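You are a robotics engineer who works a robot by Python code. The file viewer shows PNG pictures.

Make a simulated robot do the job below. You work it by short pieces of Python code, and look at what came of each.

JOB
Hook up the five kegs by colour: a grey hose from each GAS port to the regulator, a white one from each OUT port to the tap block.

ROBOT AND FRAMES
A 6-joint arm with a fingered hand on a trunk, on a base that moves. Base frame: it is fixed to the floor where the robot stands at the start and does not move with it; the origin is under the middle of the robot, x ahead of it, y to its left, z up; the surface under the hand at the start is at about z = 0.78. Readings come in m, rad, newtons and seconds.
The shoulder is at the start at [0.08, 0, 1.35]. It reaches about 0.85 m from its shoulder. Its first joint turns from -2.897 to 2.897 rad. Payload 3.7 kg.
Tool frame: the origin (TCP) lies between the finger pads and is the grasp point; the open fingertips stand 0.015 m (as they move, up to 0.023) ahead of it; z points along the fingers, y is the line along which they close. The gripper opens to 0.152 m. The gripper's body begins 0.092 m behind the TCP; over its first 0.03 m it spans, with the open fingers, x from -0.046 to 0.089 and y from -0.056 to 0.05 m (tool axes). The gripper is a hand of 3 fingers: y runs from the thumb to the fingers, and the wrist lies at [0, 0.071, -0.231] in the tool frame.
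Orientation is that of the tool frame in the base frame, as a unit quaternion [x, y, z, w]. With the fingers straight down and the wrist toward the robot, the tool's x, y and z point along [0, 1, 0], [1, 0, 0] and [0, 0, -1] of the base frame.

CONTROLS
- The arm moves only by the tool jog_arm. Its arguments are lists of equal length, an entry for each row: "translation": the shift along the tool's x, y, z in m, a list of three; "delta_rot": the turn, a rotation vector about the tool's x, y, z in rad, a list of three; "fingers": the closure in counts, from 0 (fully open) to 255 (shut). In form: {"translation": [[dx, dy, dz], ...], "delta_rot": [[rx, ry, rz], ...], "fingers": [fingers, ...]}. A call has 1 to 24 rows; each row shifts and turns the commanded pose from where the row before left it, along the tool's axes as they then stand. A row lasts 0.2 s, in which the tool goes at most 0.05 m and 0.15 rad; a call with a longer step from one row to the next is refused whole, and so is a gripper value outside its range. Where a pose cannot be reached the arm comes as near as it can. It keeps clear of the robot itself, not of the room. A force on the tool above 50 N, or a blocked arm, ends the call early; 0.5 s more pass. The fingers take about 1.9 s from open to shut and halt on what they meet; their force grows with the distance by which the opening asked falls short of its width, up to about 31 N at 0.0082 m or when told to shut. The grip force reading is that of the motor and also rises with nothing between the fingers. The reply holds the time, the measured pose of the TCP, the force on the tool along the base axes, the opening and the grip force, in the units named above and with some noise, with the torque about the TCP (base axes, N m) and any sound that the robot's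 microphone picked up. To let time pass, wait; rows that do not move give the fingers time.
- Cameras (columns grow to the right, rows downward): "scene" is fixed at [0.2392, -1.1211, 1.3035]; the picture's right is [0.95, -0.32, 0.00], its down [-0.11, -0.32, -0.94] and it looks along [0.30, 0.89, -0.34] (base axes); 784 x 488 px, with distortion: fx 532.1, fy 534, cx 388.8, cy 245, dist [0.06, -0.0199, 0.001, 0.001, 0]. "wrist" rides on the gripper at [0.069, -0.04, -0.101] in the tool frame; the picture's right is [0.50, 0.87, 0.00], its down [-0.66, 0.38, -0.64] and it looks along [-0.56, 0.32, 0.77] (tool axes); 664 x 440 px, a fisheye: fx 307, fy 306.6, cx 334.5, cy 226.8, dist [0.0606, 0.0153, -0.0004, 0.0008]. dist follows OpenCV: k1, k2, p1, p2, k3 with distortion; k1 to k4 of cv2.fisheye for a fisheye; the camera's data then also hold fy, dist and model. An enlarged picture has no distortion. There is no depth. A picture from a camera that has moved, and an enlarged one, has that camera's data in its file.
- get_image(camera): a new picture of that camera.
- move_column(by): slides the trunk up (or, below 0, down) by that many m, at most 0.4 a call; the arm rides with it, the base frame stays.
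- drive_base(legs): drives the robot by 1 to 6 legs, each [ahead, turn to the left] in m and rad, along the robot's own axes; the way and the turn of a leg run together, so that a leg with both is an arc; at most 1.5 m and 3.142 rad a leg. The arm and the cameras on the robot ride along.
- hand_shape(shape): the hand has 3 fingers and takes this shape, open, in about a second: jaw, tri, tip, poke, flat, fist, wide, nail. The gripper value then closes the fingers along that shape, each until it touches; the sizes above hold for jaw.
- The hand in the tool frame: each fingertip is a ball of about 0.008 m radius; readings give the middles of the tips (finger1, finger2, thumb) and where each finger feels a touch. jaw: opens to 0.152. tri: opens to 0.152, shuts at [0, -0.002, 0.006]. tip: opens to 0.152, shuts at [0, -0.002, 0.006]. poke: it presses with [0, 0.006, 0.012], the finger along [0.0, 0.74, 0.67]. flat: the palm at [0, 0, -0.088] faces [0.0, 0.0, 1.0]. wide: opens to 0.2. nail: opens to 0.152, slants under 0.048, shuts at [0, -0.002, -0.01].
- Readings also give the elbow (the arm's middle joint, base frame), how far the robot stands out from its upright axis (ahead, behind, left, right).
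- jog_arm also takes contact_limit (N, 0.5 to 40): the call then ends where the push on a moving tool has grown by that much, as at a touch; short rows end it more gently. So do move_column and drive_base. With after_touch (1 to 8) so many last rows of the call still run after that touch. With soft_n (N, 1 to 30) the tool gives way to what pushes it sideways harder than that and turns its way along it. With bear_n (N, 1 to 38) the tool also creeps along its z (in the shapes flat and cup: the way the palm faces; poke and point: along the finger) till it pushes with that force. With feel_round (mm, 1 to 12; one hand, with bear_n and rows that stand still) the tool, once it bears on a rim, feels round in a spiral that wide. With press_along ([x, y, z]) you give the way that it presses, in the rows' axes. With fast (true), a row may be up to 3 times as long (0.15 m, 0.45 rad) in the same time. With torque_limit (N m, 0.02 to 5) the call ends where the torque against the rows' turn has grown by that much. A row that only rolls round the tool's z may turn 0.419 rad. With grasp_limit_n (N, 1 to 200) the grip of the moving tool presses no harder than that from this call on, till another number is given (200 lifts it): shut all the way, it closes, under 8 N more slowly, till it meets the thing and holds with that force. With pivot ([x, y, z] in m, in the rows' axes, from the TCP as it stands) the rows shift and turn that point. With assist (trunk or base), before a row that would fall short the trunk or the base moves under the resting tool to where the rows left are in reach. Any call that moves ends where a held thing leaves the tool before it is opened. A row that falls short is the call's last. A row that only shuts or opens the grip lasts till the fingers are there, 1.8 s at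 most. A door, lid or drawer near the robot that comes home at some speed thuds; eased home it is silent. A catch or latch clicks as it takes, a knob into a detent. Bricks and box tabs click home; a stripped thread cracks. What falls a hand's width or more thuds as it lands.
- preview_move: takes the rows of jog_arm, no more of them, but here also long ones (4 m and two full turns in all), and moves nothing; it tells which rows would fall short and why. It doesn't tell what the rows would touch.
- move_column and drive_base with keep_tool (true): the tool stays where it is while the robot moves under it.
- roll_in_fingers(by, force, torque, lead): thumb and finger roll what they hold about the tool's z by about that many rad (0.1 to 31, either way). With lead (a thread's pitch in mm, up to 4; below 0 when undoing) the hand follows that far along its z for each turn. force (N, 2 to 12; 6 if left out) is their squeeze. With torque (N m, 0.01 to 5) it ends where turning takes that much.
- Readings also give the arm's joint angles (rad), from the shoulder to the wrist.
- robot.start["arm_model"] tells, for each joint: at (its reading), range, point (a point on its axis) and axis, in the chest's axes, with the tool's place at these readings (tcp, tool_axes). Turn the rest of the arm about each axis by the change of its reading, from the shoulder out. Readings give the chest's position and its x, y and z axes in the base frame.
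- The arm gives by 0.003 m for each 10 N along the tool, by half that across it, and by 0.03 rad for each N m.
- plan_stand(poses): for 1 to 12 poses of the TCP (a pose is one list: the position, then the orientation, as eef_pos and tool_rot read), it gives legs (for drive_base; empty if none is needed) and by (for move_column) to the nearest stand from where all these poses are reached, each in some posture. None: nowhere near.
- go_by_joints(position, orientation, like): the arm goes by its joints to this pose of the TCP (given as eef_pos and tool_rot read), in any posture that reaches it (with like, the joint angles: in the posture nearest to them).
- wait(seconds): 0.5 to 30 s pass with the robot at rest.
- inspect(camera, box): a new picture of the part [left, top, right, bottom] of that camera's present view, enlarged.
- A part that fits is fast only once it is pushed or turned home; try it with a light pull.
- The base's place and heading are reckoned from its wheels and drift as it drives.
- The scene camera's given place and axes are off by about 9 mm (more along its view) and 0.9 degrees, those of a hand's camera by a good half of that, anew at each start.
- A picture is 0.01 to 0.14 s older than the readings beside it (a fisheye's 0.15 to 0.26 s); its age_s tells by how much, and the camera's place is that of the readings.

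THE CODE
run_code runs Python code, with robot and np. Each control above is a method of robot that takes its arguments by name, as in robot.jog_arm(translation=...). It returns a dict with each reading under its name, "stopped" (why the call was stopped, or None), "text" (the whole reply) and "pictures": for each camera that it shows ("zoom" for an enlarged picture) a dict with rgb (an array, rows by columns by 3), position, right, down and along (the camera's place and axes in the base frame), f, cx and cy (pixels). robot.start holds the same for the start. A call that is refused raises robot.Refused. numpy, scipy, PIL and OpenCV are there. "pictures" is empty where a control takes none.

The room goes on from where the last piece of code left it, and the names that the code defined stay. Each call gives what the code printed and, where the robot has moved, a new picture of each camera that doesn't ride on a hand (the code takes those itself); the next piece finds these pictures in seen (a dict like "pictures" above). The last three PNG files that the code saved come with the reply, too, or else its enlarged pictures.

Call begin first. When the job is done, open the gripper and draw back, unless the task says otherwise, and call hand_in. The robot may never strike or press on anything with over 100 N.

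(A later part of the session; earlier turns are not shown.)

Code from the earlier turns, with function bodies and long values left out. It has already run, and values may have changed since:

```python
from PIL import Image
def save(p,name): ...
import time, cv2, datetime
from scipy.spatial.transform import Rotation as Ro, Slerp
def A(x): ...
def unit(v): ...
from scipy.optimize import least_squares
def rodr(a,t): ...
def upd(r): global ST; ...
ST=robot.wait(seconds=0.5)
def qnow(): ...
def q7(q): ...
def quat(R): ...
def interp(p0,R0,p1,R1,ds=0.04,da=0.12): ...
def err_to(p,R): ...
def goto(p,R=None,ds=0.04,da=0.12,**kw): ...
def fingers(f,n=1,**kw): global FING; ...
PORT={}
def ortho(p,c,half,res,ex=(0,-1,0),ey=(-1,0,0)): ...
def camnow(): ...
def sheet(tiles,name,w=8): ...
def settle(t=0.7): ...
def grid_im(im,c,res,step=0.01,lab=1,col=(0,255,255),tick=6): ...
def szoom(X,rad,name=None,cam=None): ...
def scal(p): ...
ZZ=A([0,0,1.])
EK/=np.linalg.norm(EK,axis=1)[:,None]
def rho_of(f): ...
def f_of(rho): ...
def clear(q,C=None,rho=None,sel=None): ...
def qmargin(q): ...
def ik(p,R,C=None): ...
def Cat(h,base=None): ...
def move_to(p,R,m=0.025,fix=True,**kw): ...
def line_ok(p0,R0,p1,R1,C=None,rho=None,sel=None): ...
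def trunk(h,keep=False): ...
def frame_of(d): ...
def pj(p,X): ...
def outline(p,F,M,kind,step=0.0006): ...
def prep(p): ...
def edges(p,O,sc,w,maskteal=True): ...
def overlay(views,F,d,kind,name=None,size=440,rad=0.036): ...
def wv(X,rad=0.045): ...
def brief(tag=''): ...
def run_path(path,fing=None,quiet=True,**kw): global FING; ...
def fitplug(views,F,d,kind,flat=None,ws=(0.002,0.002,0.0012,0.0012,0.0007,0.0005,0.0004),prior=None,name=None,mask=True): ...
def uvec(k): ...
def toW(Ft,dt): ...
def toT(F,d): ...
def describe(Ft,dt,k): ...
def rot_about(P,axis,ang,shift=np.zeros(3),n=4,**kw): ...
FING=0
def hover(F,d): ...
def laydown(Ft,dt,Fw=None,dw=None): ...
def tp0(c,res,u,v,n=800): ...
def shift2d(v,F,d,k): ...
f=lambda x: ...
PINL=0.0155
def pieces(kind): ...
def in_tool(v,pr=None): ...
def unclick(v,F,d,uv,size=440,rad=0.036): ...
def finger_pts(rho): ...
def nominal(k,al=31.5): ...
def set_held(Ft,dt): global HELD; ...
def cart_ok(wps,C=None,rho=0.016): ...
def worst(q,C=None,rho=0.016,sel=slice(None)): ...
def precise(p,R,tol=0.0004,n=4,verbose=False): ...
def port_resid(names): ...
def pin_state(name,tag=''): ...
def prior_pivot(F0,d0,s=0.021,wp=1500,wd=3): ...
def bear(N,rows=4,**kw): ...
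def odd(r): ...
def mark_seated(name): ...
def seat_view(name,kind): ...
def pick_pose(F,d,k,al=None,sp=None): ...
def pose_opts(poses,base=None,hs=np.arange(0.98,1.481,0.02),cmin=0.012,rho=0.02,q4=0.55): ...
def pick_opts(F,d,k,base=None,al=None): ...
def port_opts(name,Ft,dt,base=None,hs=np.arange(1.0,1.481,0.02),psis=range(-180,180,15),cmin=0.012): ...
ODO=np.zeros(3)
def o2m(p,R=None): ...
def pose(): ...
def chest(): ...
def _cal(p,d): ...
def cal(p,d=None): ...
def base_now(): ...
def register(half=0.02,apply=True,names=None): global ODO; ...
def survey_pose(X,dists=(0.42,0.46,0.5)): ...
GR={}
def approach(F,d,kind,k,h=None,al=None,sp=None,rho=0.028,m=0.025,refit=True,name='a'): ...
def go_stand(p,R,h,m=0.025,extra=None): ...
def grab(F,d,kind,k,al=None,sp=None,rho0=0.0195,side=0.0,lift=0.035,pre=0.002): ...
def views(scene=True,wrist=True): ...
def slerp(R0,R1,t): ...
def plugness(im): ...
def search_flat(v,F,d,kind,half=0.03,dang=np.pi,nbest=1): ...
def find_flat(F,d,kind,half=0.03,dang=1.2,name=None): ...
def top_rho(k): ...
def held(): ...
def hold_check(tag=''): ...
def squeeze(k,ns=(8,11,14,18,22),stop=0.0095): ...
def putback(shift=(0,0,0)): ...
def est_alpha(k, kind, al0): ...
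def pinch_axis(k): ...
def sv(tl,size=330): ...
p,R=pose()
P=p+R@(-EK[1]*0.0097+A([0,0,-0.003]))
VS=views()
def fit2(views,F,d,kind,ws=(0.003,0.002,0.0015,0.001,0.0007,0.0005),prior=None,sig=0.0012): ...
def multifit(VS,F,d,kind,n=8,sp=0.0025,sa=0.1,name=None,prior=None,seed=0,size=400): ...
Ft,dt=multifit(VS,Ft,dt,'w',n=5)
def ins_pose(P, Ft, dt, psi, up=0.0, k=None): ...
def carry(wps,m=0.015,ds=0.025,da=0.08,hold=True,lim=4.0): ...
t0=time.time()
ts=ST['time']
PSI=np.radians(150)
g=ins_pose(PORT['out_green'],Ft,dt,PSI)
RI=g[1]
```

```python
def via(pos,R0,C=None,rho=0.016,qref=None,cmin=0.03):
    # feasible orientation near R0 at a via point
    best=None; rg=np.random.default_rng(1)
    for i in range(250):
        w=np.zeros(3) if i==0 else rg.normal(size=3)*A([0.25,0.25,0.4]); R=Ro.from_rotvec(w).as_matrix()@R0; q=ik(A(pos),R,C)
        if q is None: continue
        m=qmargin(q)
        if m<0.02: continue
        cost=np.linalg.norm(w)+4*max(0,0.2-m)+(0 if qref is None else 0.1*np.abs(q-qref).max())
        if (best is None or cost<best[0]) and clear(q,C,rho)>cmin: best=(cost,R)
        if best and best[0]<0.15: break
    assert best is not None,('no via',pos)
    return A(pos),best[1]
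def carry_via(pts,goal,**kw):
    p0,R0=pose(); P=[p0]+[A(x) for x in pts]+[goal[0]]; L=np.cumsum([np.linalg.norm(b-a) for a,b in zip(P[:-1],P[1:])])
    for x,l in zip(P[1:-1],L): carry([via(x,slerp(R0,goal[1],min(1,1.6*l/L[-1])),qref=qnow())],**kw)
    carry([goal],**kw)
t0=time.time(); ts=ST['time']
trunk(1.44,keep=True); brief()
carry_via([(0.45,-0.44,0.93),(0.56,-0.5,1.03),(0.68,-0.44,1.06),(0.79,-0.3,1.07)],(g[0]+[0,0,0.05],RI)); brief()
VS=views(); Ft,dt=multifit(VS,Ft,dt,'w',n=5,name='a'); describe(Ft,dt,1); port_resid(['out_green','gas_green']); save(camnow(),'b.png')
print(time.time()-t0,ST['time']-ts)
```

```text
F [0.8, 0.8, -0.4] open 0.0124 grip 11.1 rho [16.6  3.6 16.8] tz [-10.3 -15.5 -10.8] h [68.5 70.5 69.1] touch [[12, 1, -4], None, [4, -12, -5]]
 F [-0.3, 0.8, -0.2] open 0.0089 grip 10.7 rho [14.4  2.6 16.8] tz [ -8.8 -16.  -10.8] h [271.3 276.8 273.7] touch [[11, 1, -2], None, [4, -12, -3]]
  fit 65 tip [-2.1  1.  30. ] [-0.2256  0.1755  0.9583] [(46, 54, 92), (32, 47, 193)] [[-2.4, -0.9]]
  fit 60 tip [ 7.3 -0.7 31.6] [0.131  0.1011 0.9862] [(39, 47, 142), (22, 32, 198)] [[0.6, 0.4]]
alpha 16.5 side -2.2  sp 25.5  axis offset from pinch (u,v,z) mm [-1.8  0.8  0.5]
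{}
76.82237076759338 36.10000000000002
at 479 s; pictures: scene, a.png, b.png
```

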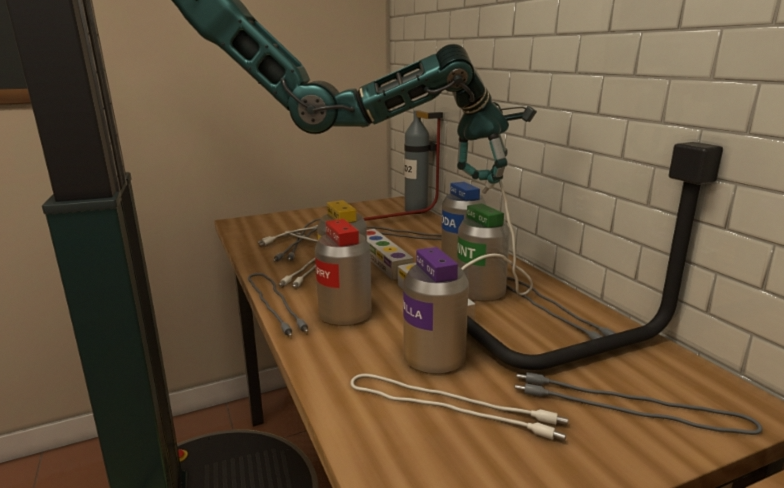

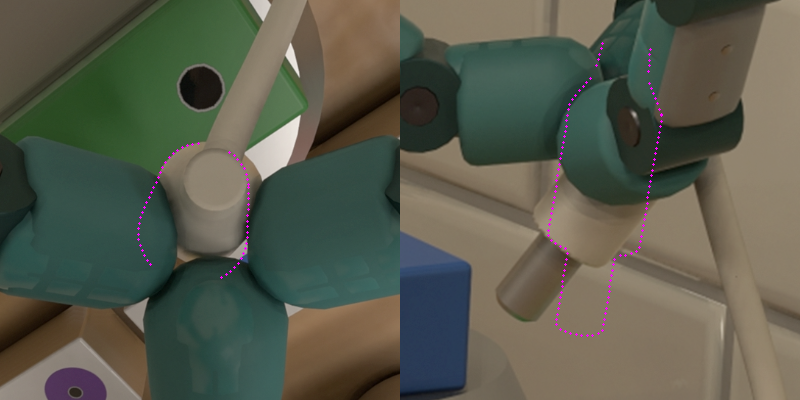

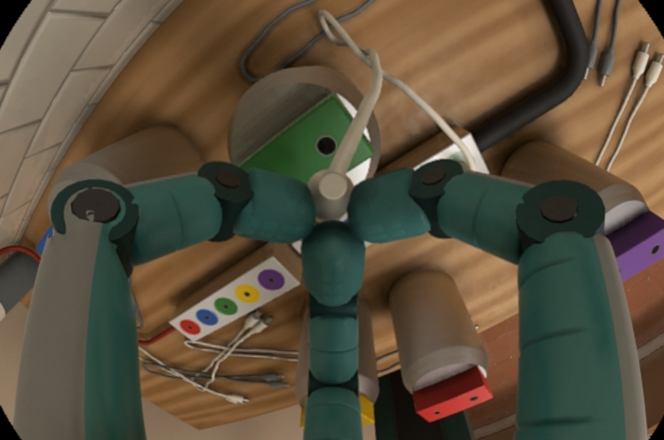

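```python
def guess(k,al,sp=0.027,dep=0.0015):
    a=np.radians(al); d=np.cos(a)*A([0,0,1.])+np.sin(a)*EK[k]; w=np.cos(a)*EK[k]-np.sin(a)*A([0,0,1.])
    return -EK[k]*0.0095+A([0,0,-0.0035])+dep*w+(sp-0.004)*d,d
Ft,dt=multifit(VS,*guess(1,46),'w',n=8,name='a'); describe(Ft,dt,1)
for o in port_opts('out_green',Ft,dt,psis=range(105,211,15)): print(o)
```

```text
fit 146 tip [-12.5   6.2  24.6] [-0.6122  0.31    0.7274] [(53, 57, 109), (96, 108, 193)] [[-1.1, -0.5]]
  fit 143 tip [-12.5   6.2  24.6] [-0.6129  0.3091  0.7272] [(51, 54, 109), (95, 110, 192)] [[-1.1, -0.5]]
alpha 43.3 side 2.2  sp 24.3  axis offset from pinch (u,v,z) mm [-5.8 -1.7  5.5]
(0.6, 150, 1.48, 0.39, 0.069, -0.0)
(0.6, 165, 1.48, 0.64, 0.076, 0.001)
(0.6, 180, 1.48, 0.47, 0.08, 0.002)
(0.6, 195, 1.44, 0.38, 0.081, 0.002)
(0.438, 210, 1.4, 0.14, 0.079, 0.001)
at 479 s; pictures: a.png
```

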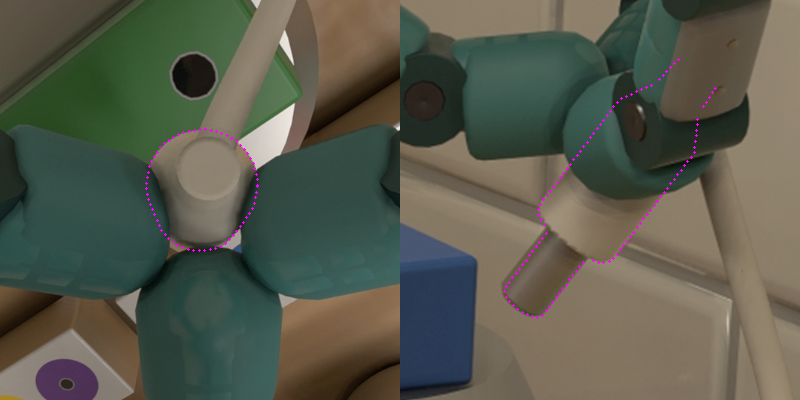

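```python
PSI=np.radians(170); g=ins_pose(PORT['out_green'],Ft,dt,PSI)
carry([(g[0]+[0,0,0.04],g[1])],lim=None); brief()
VS=views(); Ft,dt=multifit(VS,Ft,dt,'w',n=4,sa=0.06,sp=0.0015,name='a'); describe(Ft,dt,1)
def enter(name,psi,depth=0.008,lim=4):
    g=ins_pose(PORT[name],Ft,dt,psi)
    for i in range(3):
        run_path(interp(*pose(),g[0]+[0,0,PINL+0.004],g[1],0.008)); settle(0.5); e,w=err_to(g[0]+[0,0,PINL+0.004],g[1])
        F,d=toW(Ft,dt)
        if np.linalg.norm((F+PINL*d-PORT[name])[:2])<0.0008: break
    pin_state(name,'above')
    run_path(interp(*pose(),g[0]+[0,0,PINL-depth],g[1],0.001),contact_limit=lim); settle(0.5); dep=pin_state(name,'in'); brief(); return dep
dep=enter('out_green',PSI)
F,d=toW(Ft,dt); overlay([wv(F,0.04),scal(szoom(F,0.05))],F,d,'w','b')
```

```text
F [-1.4, -0.4, 0.2] open 0.0088 grip 10.5 rho [14.4  2.6 16. ] tz [ -8.8 -16.   -8.7] h [258.5 256.6 257.9] touch [[11, 1, -2], None, [4, -12, -2]]
  fit 121 tip [-14.7   5.3  21.3] [-0.6463  0.3056  0.6993] [(44, 48, 112), (77, 99, 191)] [[-0.1, 0.0]]
  fit 120 tip [-14.6   5.3  21.3] [-0.6468  0.3043  0.6993] [(42, 47, 111), (78, 99, 191)] [[-0.1, 0.1]]
alpha 45.5 side 3.4  sp 21.8  axis offset from pinch (u,v,z) mm [-3.9 -0.2  3.9]
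above tip xy [-0.2 -0.9] depth -1.3 tilt 0.1 F [0.15, -0.19, -0.21] grip 11.0 0.0089 []
STOP: stopped in row 9: the force on the tool changed by as much as was asked; the commanded pos
in tip xy [0.3 0.6] depth 1.1 tilt 0.2 F [0.28, 0.17, 1.14] grip 10.8 0.0082 []
 F [0.28, 0.17, 1.14] open 0.0082 grip 10.8 rho [14.4  0.3 16.3] tz [ -8.8 -17.4 -10.6] h [232.3 232.7 232.9] touch [[11, 1, -2], None, [4, -12, -2]]
at 488 s; pictures: scene, a.png, b.png
```

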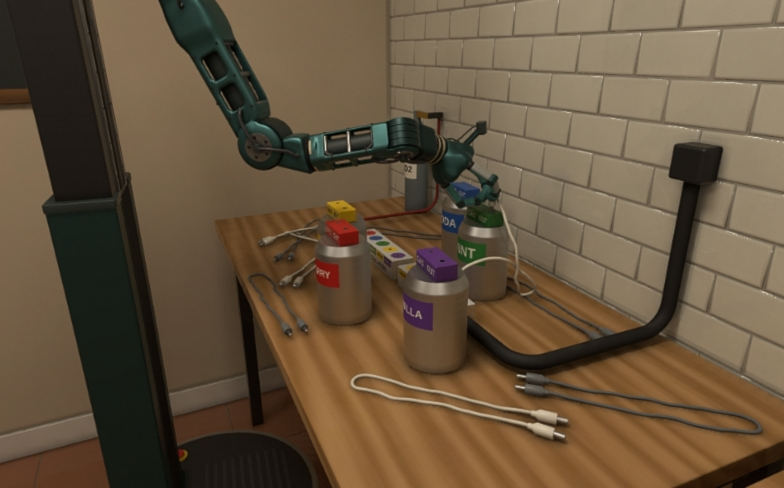

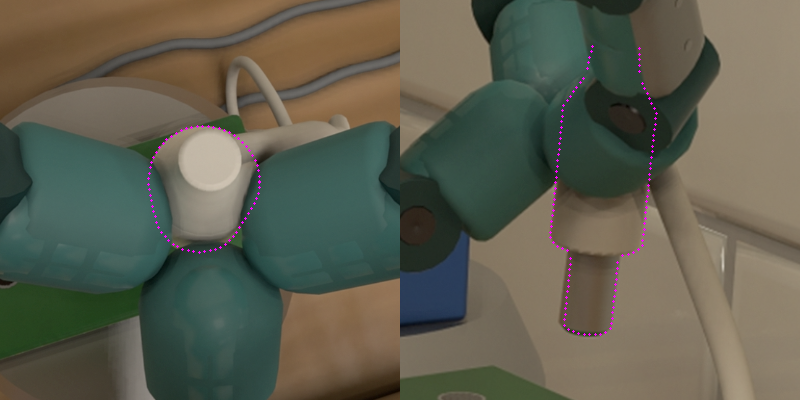

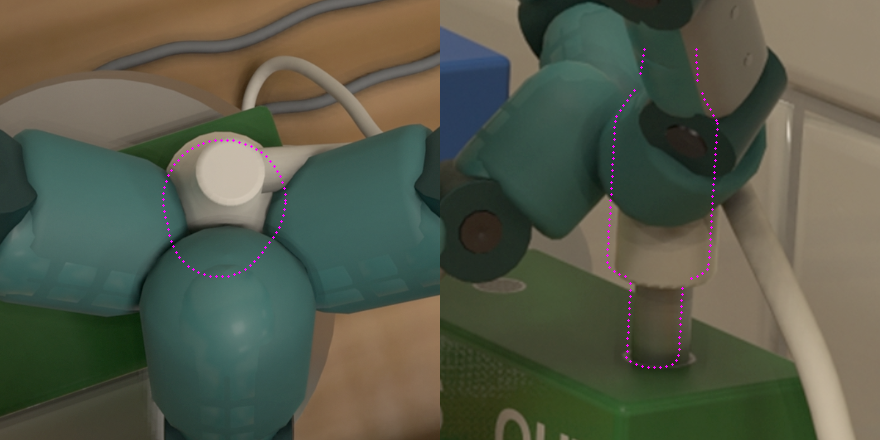

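```python
tl=[]
for N in (3.5,5):
    r=bear(N,5); pin_state('out_green',str(N)); brief(); F,d=toW(Ft,dt); tl+=overlay([wv(F,0.04),scal(szoom(F,0.05))],F,d,'w',size=400)
    if not held(): break
sheet(tl,'a.png',2)
```

```text
3.5 tip xy [-1.2  0.2] depth 3.2 tilt 0.2 F [0.41, 0.75, 1.69] grip 22.5 0.006 []
 F [0.41, 0.75, 1.69] open 0.006 grip 22.5 rho [15.3  1.9 14.3] tz [ -8.1 -17.5  -9.9] h [230.2 231.9 229.6] touch [[11, 1, -1], None, [4, -12, -2]]
5 tip xy [-1.4  0.1] depth 3.6 tilt 0.2 F [0.15, 1.22, 4.05] grip 24.1 0.003 []
 F [0.15, 1.22, 4.05] open 0.003 grip 24.1 rho [15.3  9.4 14.3] tz [ -8.1 -23.2  -9.9] h [229.8 240.8 229.2] touch [[12, 2, 0], None, [4, -12, -1]]
at 491 s; pictures: scene, a.png
```

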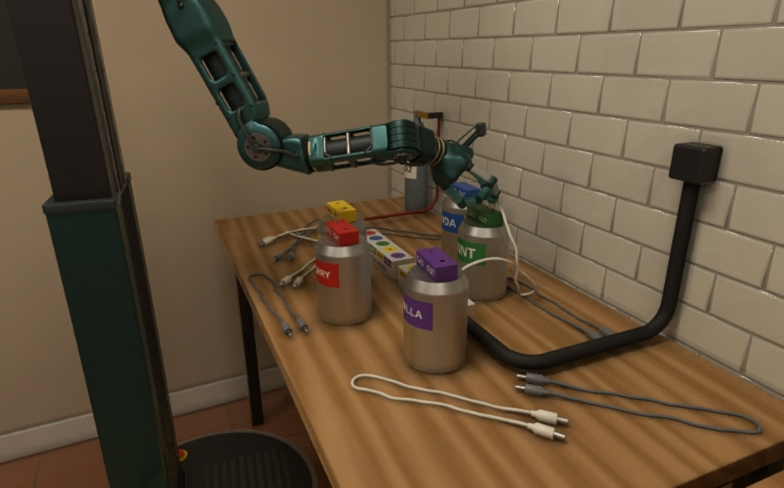

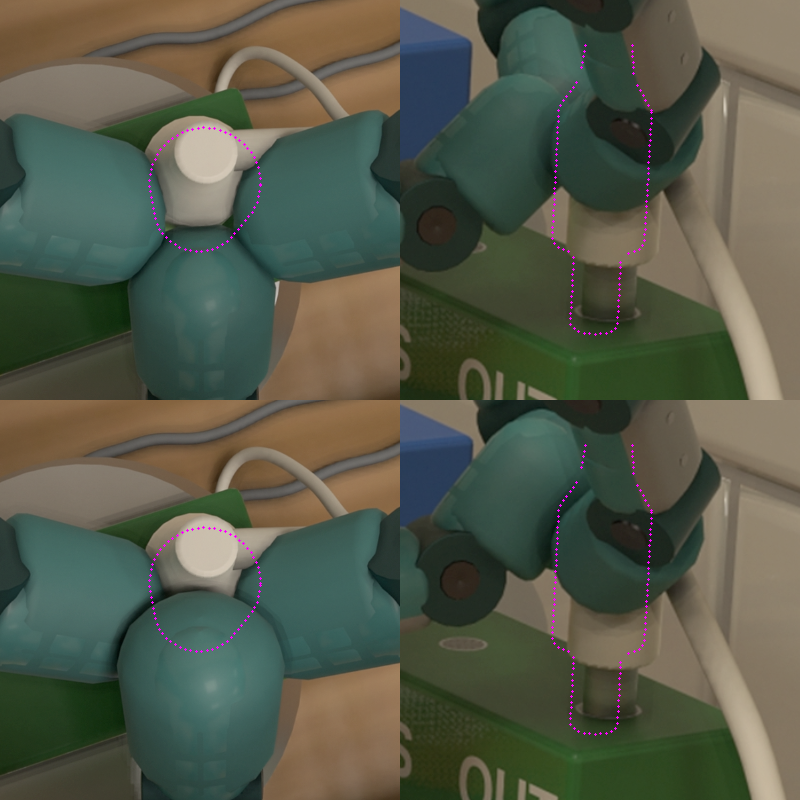

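```python
fingers(f_of(0.025),2); settle(0.5); brief('open')
P=PORT['out_green']
def chuck_pose(P,psi,k,height,tilt=0.0):
    # fingertip centres 'height' above the port, tool straight down (or leaning by tilt toward the third finger)
    a=np.radians(tilt); d=np.cos(a)*A([0,0,1.])+np.sin(a)*EK[k]
    return ins_pose(P,A([0,0,-0.010]),d,psi,height,k=k)
v=scal(szoom(P+[0,0,0.02],0.05)); F,d,info=fitplug([v],P+[0,0,0.009],-ZZ,'w',prior=lambda F,d:(F+0.012*d-P)[:2]*3000); print((F-P)*1000,d,info); overlay([v],F,d,'w','a')
c=chuck_pose(P,PSI,1,0.009+0.022,8); print(line_ok(*pose(),*c,rho=0.025),pose_opts([c]))
```

```text
open F [-0.31, 0.07, 0.21] open 0.0329 grip 0.1 rho [25.4 25.  24.7] tz [-10.1  -9.5 -10.1] h [233.  205.1 230.8] touch []
[1.1586 1.2603 9.1021] [-0.0867 -0.1106 -0.9901] [(96, 110, 196)]
(np.float64(0.0053), np.float64(0.479)) [(0.237, 1.16, 0.05, 0.031), (0.283, 1.18, 0.07, 0.036), (0.339, 1.2, 0.09, 0.041), (0.404, 1.22, 0.12, 0.047), (0.45, 1.24, 0.15, 0.055), (0.481, 1.26, 0.18, 0.064), (0.515, 1.28, 0.21, 0.074), (0.551, 1.3, 0.25, 0.085), (0.59, 1.32, 0.29, 0.098), (0.6, 1.34, 0.33, 0.1), (0.6, 1.36, 0.37, 0.1), (0.6, 1.38, 0.42, 0.1), (0.6, 1.4, 0.47, 0.1), (0.6, 1.42, 0.41, 0.1), (0.6, 1.44, 0.34, 0.1), (0.545, 1.46, 0.24, 0.1), (0.423, 1.48, 0.12, 0.1)]
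at 493 s; pictures: scene, a.png
```

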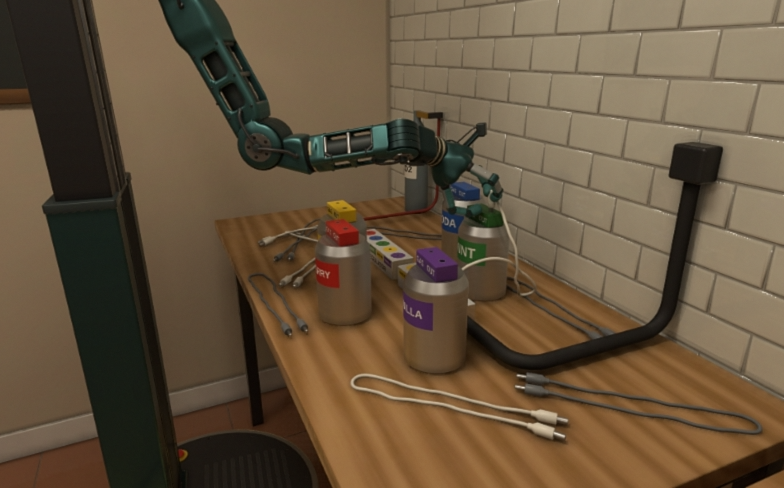

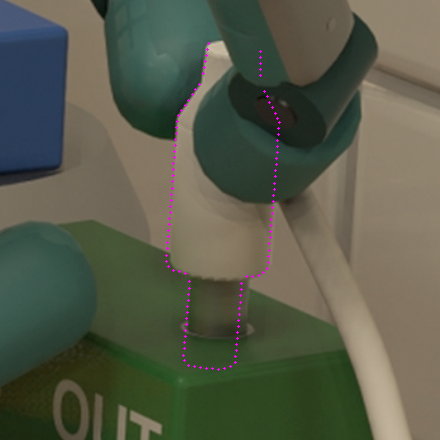

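```python
c=chuck_pose(P+[0.002,0.001,0],PSI,1,0.009+0.024,5)
p,R=pose(); Pc=P+[0,0,0.033]; path=[]
for t in np.linspace(0,1,14)[1:]:
    Rt=slerp(R,c[1],t); l=(1-t)*(R.T@(Pc-p))+t*(c[1].T@(Pc-c[0])); path.append((Pc-Rt@l,Rt))
run_path(path,contact_limit=3); settle(0.5); print(err_to(*c)); brief('centred'); tl=[]
def look(tl,P,kind='w',up=0.0):
    tl+=overlay([wv(P+[0,0,0.02],0.04),scal(szoom(P+[0,0,0.02],0.05))],P+[0,0,up],-ZZ,kind,size=400)
look(tl,P,up=0.009)
fingers(255,1,grasp_limit_n=8); settle(0.5); brief('chuck'); fingers(255,3,grasp_limit_n=31); settle(0.5); brief('chuck'); look(tl,P,up=0.009)
Ft,dt=toT(P+[0,0,0.009],-ZZ); sheet(tl,'a.png',4)
```

```text
(array([-0.0009,  0.0005,  0.0013]), array([-0.0002,  0.0023,  0.0026]))
centred F [-0.05, 0.17, 0.22] open 0.0334 grip 0.0 rho [25.2 25.6 24.7] tz [ -9.9  -9.9 -10.1] h [228.2 224.8 228.4] touch []
chuck F [-0.07, -1.44, 0.92] open 0.014 grip 3.4 rho [13.3 16.4 15.3] tz [-10.8  -8.7 -10.1] h [229.1 225.  228.5] touch [None, [-11, 2, -5], [-4, -10, -11]]
chuck F [-0.89, -0.67, 0.43] open 0.0128 grip 14.8 rho [11.9 16.4 15.3] tz [-11.4  -8.7 -10.1] h [229.5 224.8 228.3] touch [None, [-11, 3, -4], [-4, -10, -7]]
at 500 s; pictures: scene, a.png
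```

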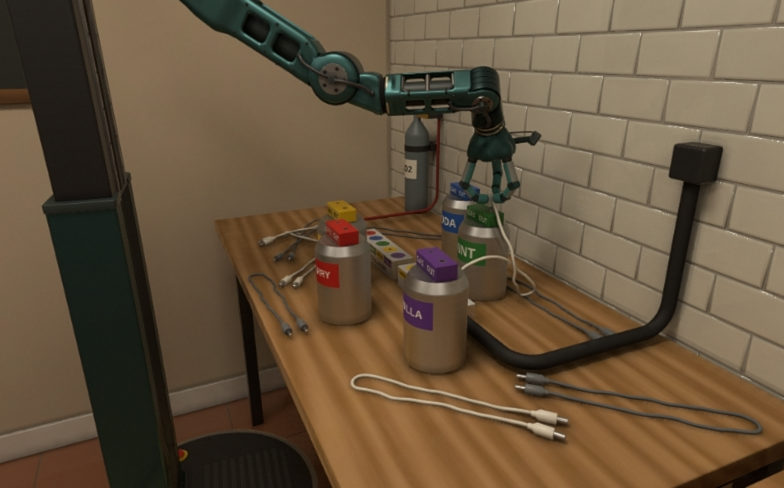

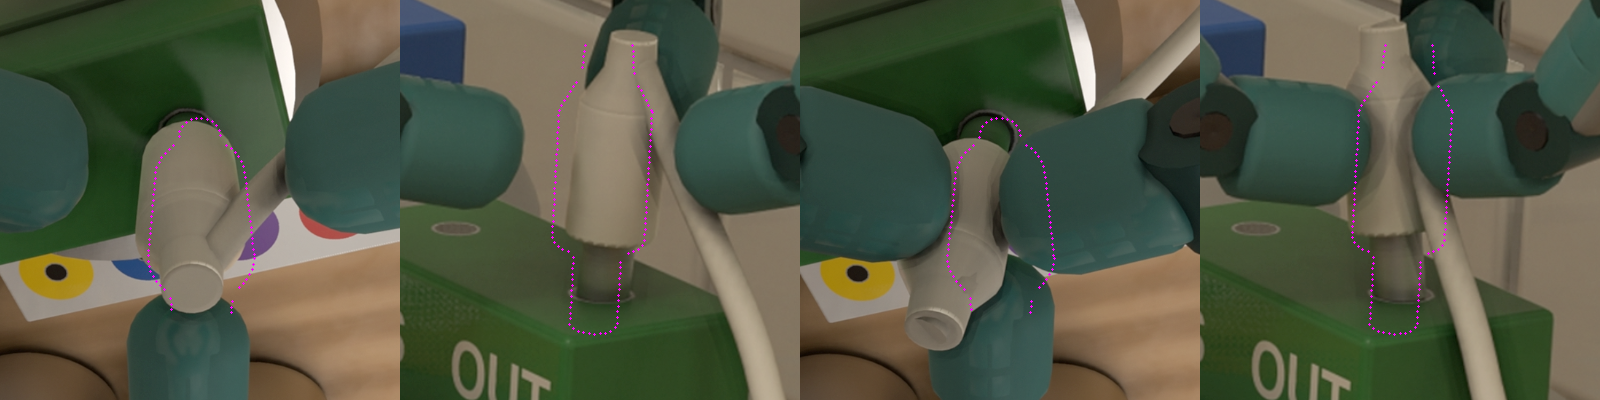

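```python
VS=views(); Ft,dt=multifit(VS,Ft,dt,'w',n=6,name='a'); F,d=toW(Ft,dt); print((F+PINL*d-P)*1000,d)
piv=F+(PINL-0.002)*d; w=np.cross(d,-ZZ); print(w)
r=rot_about(piv,unit(w),np.arcsin(np.linalg.norm(w)),n=4); settle(0.5); pin_state('out_green','upright'); brief()
r=bear(6,5); pin_state('out_green','6'); brief(); tl=[]; look(tl,P,up=0.005); sheet(tl,'b.png',2)
```

```text
fit 81 tip [-0.7  6.3 29.4] [-0.0237  0.134   0.9907] [(29, 38, 127), (52, 69, 194)] [[-0.4, -0.2]]
  fit 78 tip [-0.3  6.6 28.4] [0.0663 0.1414 0.9877] [(20, 25, 139), (69, 81, 194)] [[-2.1, -1.1]]
[ 2.1577 -3.8076 -7.5408] [-0.0169 -0.1022 -0.9946]
[ 0.1022 -0.0169  0.    ]
upright tip xy [ 1.1 -4.3] depth 8.3 tilt 0.3 F [-0.8, 0.64, 0.04] grip 13.7 0.0128 []
 F [-0.8, 0.64, 0.04] open 0.0128 grip 13.7 rho [12.1 16.4 15.3] tz [-10.1  -8.7 -10.1] h [226.6 224.4 229.2] touch [None, [-11, 3, -4], [-4, -10, -6]]
6 tip xy [ 0.7 -4.6] depth 12.0 tilt 0.2 F [-1.95, 1.04, 3.83] grip 31.2 0.0109 []
 F [-1.95, 1.04, 3.83] open 0.0109 grip 31.2 rho [ 8.9 16.2 15.3] tz [-11.5  -9.8 -10.1] h [224.6 221.9 225.5] touch [[2, 3, -5], [-10, 2, -3], [-5, -11, -6]]
at 504 s; pictures: scene, a.png, b.png
```

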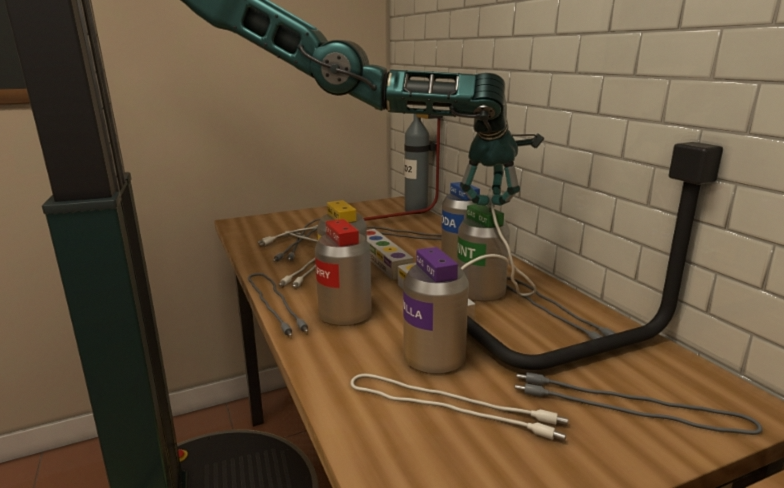

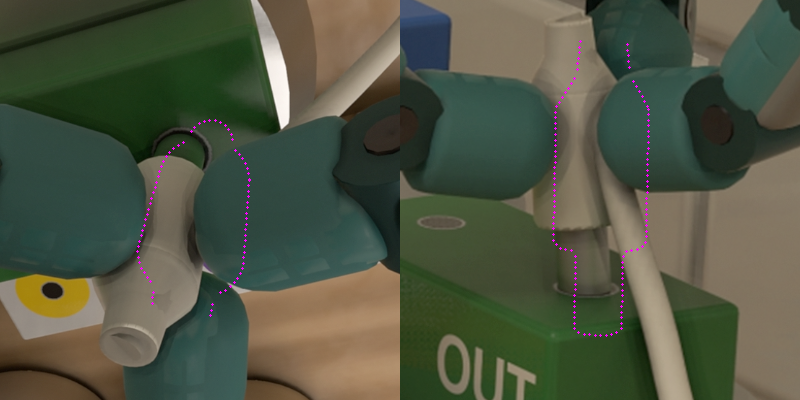

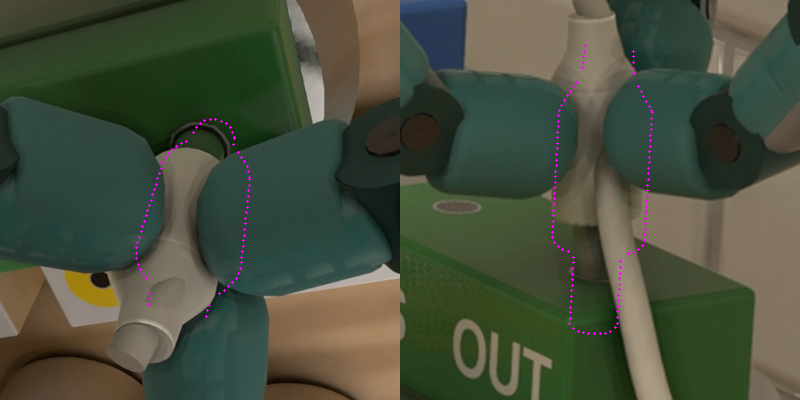

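```python
r=bear(1.5,3); fingers(f_of(0.028),2); settle(1.0); brief('open'); tl=[]; look(tl,P,up=0.009); sheet(tl,'b.png',2)
v=wv(P+[0,0,0.0],0.08); im,G=ortho(v,P+[0,0,0.01],0.06,0.0002); Image.fromarray(grid_im(im,P,0.0002,0.01,2)).save('a.png')
```

```text
open F [0.21, 0.02, 0.22] open 0.0401 grip 0.0 rho [27.8 28.6 28.4] tz [-9.8 -9.2 -9.8] h [221.7 219.8 226.5] touch []
at 507 s; pictures: scene, b.png, a.png
```

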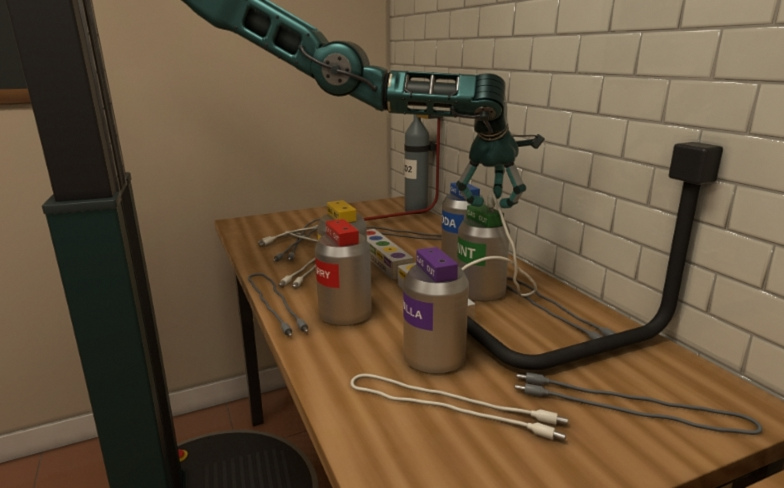

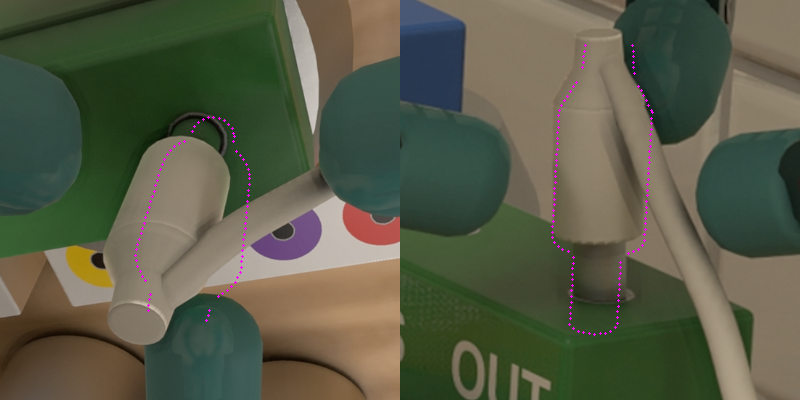

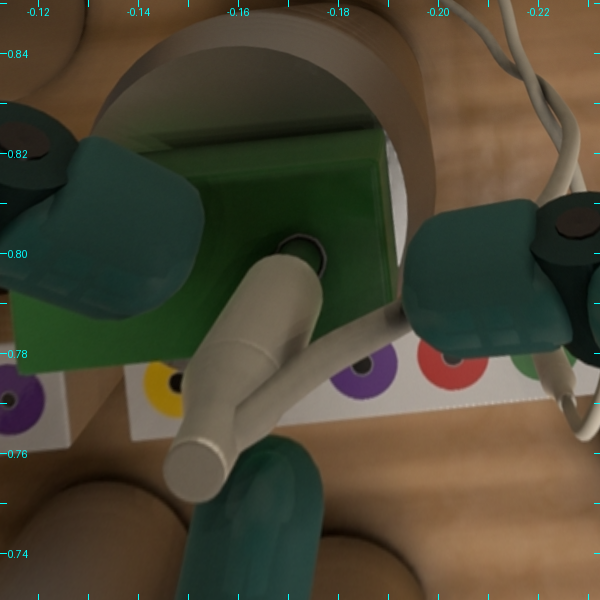

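```python
def around(Pc,c,n=12,lim=3):
    p,R=pose(); path=[]
    for t in np.linspace(0,1,n+1)[1:]:
        Rt=slerp(R,c[1],t); l=(1-t)*(R.T@(Pc-p))+t*(c[1].T@(Pc-c[0])); path.append((Pc-Rt@l,Rt))
    return run_path(path,contact_limit=lim)
c=chuck_pose(P+[0,0.0015,0],np.radians(202),1,0.009+0.024,4); print(line_ok(*pose(),*c,rho=0.028))
around(P+[0,0,0.033],c); settle(0.5); print(err_to(*c)); tl=[]; look(tl,P,up=0.009)
fingers(255,1,grasp_limit_n=8); settle(0.5); brief('chuck'); fingers(255,3,grasp_limit_n=31); settle(0.5); brief('chuck'); look(tl,P,up=0.009)
Ft,dt=toT(P+[0,0,0.009],-ZZ); sheet(tl,'a.png',4)
```

```text
(-1, -1)
(array([ 0.0091, -0.0002, -0.0013]), array([-0.0323,  0.0026,  0.2132]))
chuck F [-0.1, -0.62, 0.14] open 0.0095 grip 4.0 rho [13.4  3.8 18.9] tz [-10.  -10.1 -10.5] h [229.9 229.6 231.5] touch [[10, 0, -2], None, [5, -13, -4]]
chuck F [-0.66, 0.08, 1.72] open 0.0052 grip 13.9 rho [14.6  1.9 11. ] tz [ -9.3 -10.  -12.8] h [230.6 230.9 234.6] touch [[11, 1, -5], None, None]
at 514 s; pictures: scene, a.png
```

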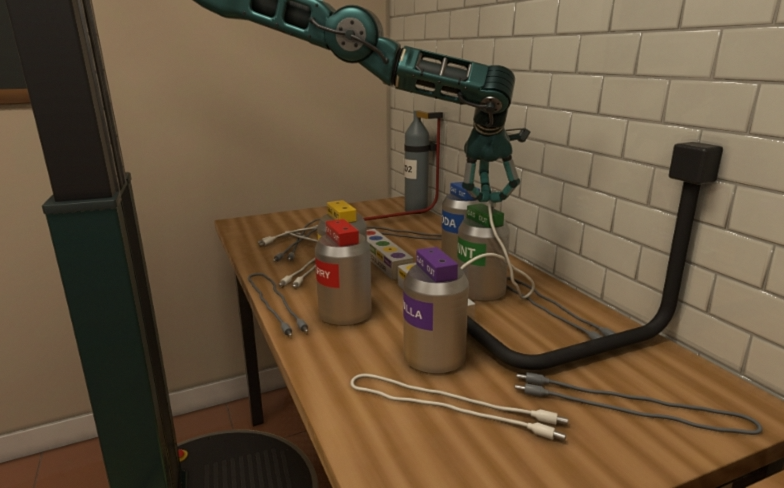

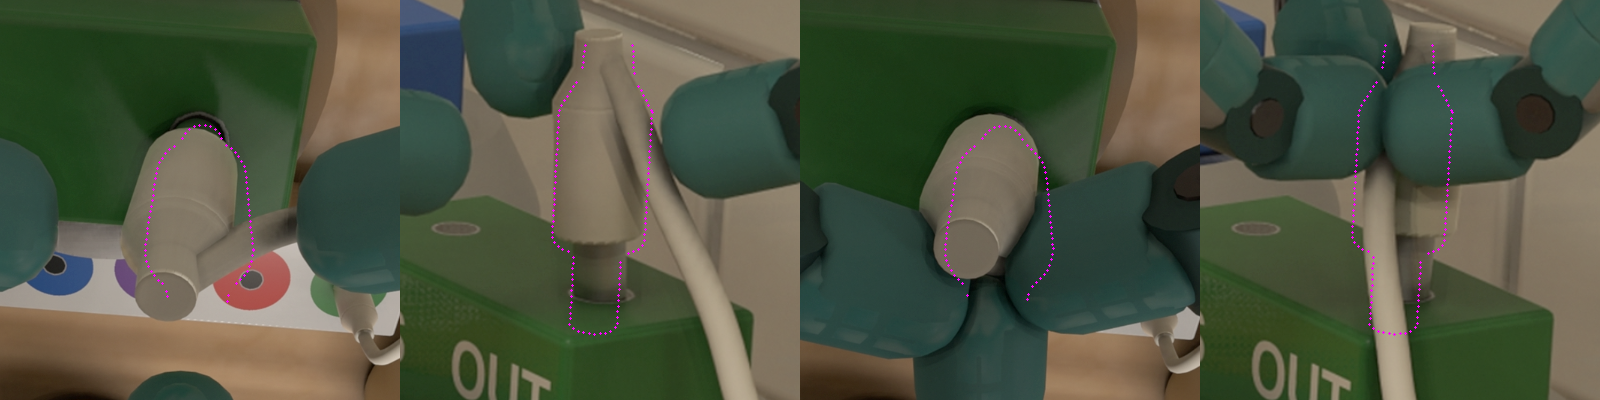

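```python
fingers(f_of(0.028),2); settle(0.5)
c=chuck_pose(P+[0,0.001,0],np.radians(205),1,0.009+0.024,4); o=pose_opts([c,(c[0]-[0,0,0.02],c[1])],q4=0.7); print(o); trunk(max(o)[1],keep=True)
chk=line_ok(*pose(),*c,rho=0.028); print(chk); assert min(chk)>0
around(P+[0,0,0.033],c,n=8); settle(0.5); print(err_to(*c)); tl=[]; look(tl,P,up=0.009); sheet(tl,'a.png',2)
```

```text
[]
Traceback (most recent call last):
  File "code80", line 3, in <module>
    c=chuck_pose(P+[0,0.001,0],np.radians(205),1,0.009+0.024,4); o=pose_opts([c,(c[0]-[0,0,0.02],c[1])],q4=0.7); print(o); trunk(max(o)[1],keep=True)
                                                                                                                                 ~~~^^^
ValueError: max() iterable argument is empty
at 516 s; pictures: scene
```

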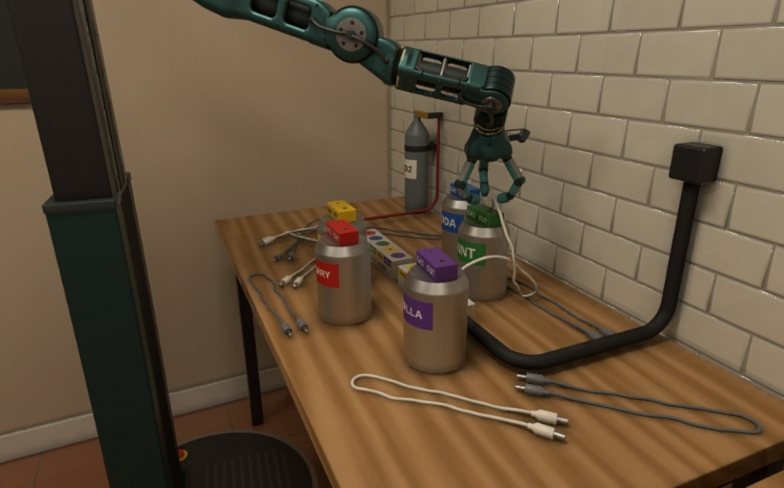

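```python
print(qnow(),chest()[0]); p,R=pose(); print('psi now',np.degrees(np.arctan2((R@EK[1])[1],(R@EK[1])[0])))
for ps in (80,90,100,110,185,195,205):
    for tilt in (0,8,15):
        c=chuck_pose(P,np.radians(ps),1,0.033,tilt); o=pose_opts([c,(c[0]-[0,0,0.02],c[1])],q4=0.6); print(ps,tilt,max(o) if o else None, ik(*c,Cat(max(o)[1])) if o else '')
tl=[]; look(tl,P,up=0.009); sheet(tl,'a.png',2)
```

```text
[ 0.452  1.105  0.239  0.777 -1.436  1.304] [0.1509 0.002  1.4406]
psi now -170.3495781073072
80 0 (0.591, 1.44, 0.29, 0.083) [ 0.2494  0.75    1.0103 -0.3132 -1.1322 -2.6514]
80 8 (0.6, 1.44, 0.33, 0.082) [ 0.1913  0.7428  0.9976 -0.4798 -1.1206 -2.6073]
80 15 (0.6, 1.44, 0.31, 0.077) [ 0.1423  0.743   0.961  -0.6298 -1.1062 -2.5581]
90 0 (0.411, 1.48, 0.11, 0.083) [ 0.2717  0.7331  0.892  -0.1981 -0.9519 -2.8308]
90 8 (0.481, 1.48, 0.18, 0.082) [ 0.2144  0.7017  0.9264 -0.3774 -0.9367 -2.7614]
90 15 (0.552, 1.48, 0.25, 0.077) [ 0.1651  0.6836  0.925  -0.543  -0.9178 -2.6891]
100 0 None 
100 8 None 
100 15 None 
110 0 None 
110 8 None 
110 15 None 
185 0 (0.442, 1.3, 0.14, 0.083) [ 0.4228  1.1122  0.7774  0.7218 -1.8046  1.79  ]
185 8 (0.554, 1.36, 0.25, 0.082) [ 0.4495  0.9252  0.9284  0.7766 -1.6929  1.6778]
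185 15 (0.6, 1.4, 0.36, 0.08) [ 0.474   0.8038  0.9911  0.8362 -1.5856  1.5547]
195 0 (0.333, 1.26, 0.03, 0.083) [ 0.4213  1.2349  0.6536  0.7395 -1.9137  1.6617]
195 8 (0.449, 1.34, 0.15, 0.082) [ 0.4549  1.0132  0.8155  0.8    -1.7985  1.5359]
195 15 (0.537, 1.38, 0.24, 0.08) [ 0.4853  0.8929  0.8836  0.8656 -1.7102  1.4209]
205 0 None 
205 8 None 
205 15 (0.388, 1.34, 0.09, 0.08) [ 0.4902  1.0073  0.7916  0.8836 -1.8591  1.3236]
at 516 s; pictures: a.png
```

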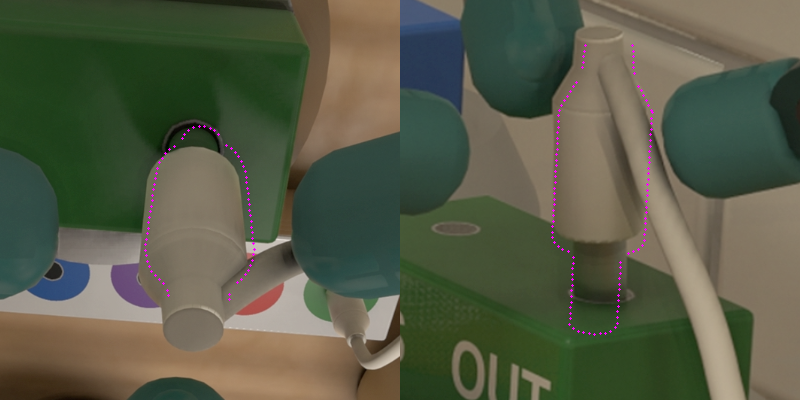

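```python
p0=pose()[0]; trunk(1.42,keep=True); print(qnow(),pose()[0]-p0)
if qnow()[2]>0.35:
    trunk(1.36,keep=True); print(qnow(),pose()[0]-p0)
    c=chuck_pose(P+[0,0.0,0],np.radians(198),1,0.009+0.024,12); chk=line_ok(*pose(),*c,rho=0.028); print(chk); assert min(chk)>0
    around(P+[0,0,0.033],c,n=8); settle(0.5); print(err_to(*c)); tl=[]; look(tl,P,up=0.009); sheet(tl,'a.png',2)
```

```text
[ 0.452  1.211  0.037  0.787 -1.368  1.236] [ 0.0015 -0.0003 -0.0007]
at 517 s; pictures: scene
```

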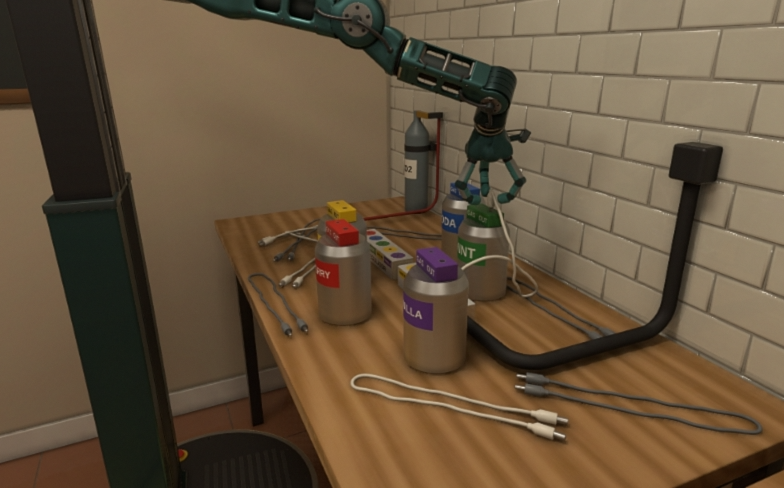

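```python
def m2o(p,R):
    Q=rodr(ZZ,-ODO[2]); return Q@(A(p)-[ODO[0],ODO[1],0]),Q@R
def byjoints(p,R):
    q=ik(p,R); po,Ro_=m2o(p,R); r=upd(robot.go_by_joints(position=[float(x) for x in po],orientation=quat(Ro_),like=q7(q))); print(r['stopped'],qnow(),q); return r
r=upd(robot.move_column(by=0.055)); print(r['stopped'])
c=chuck_pose(P,np.radians(198),1,0.009+0.024,12)
byjoints(c[0]+[0,0,0.075],c[1]); trunk(1.37,keep=True); print(qnow())
carry([(c[0]+[0,0,0.03],c[1])],hold=False,lim=None); chk=line_ok(*pose(),*c,rho=0.028); print(chk); assert min(chk)>0
goto(*c,ds=0.005,contact_limit=3); settle(0.5); print(err_to(*c)); tl=[]; look(tl,P,up=0.009); sheet(tl,'a.png',2)
```

```text
None
None [ 0.473  0.972  0.642  0.819 -1.658  1.297] [ 0.4721  0.9737  0.6364  0.8201 -1.6567  1.2951]
[ 0.471  1.019  0.948  0.874 -1.894  1.567]
(np.float64(0.02), np.float64(0.139))
(array([ 0.0019, -0.0002, -0.0006]), array([ 0.0011,  0.0009, -0.0002]))
at 525 s; pictures: scene, a.png
```

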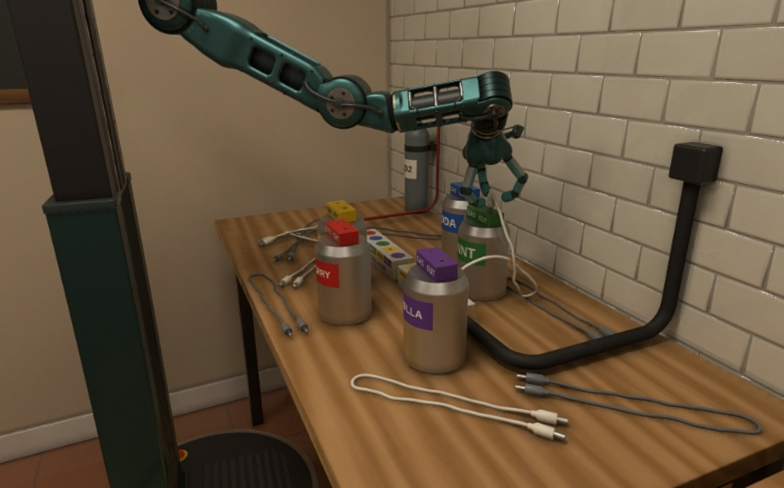

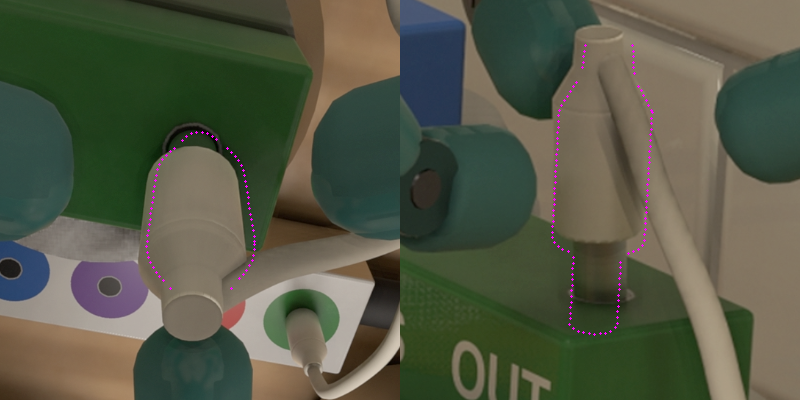

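```python
run_path([(c[0]+[-0.0005,0.0015,0],c[1])]); settle(0.5); print(err_to(*c))
fingers(255,1,grasp_limit_n=8); settle(0.5); brief('chuck'); tl=[]; look(tl,P,up=0.009)
Ft,dt=toT(P+[0,0,0.0095],-ZZ)
if sum(x is not None for x in ST['touch'])==3:
    r=bear(5,4); pin_state('out_green','5'); fingers(255,3,grasp_limit_n=31); brief()
    for N in (10,20):
        r=bear(N,8); pin_state('out_green',str(N)); print(odd(r)); brief()
    r=bear(2,4); look(tl,P)
sheet(tl,'a.png',4)
```

```text
(array([-0.0017, -0.0027, -0.0007]), array([ 0.0011,  0.0009, -0.0002]))
chuck F [-1.61, -0.64, -0.15] open 0.0126 grip 5.8 rho [12.9 14.5 15.7] tz [ -9.9 -10.2  -9.7] h [228.9 224.9 229.1] touch [[7, 2, -9], [-8, 3, -4], [0, -10, -11]]
5 tip xy [-0.6 -1.8] depth 8.1 tilt 0.0 F [-2.27, -1.02, 2.29] grip 7.4 0.0125 []
 F [-3.37, -1.82, 2.83] open 0.0117 grip 31.3 rho [12.9 14.5 13.8] tz [ -9.9 -10.2 -10.5] h [227.6 223.5 228.3] touch [[7, 2, -5], [-8, 3, -4], [1, -9, -10]]
10 tip xy [-1.7 -2.6] depth 14.4 tilt 0.7 F [-3.05, -3.64, 6.55] grip 31.0 0.0117 []
{}
 F [-3.05, -3.64, 6.55] open 0.0117 grip 31.0 rho [12.9 14.5 13.8] tz [ -9.9 -10.2 -10.5] h [220.5 216.3 221.2] touch [[6, 2, -5], [-8, 3, -3], [1, -9, -8]]
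20 tip xy [ 0.8 -1.5] depth 18.8 tilt 0.8 F [-3.57, -3.05, 15.28] grip 31.0 0.0121 ['heard: snap']
{'heard': 'snap'}
 F [-3.57, -3.05, 15.28] open 0.0121 grip 31.0 rho [12.9 14.  13.9] tz [ -9.9 -10.9 -11.8] h [216.2 212.7 218.1] touch [[8, 2, -6], [-8, 3, -3], [1, -10, -9]]
at 535 s; pictures: scene, a.png
```

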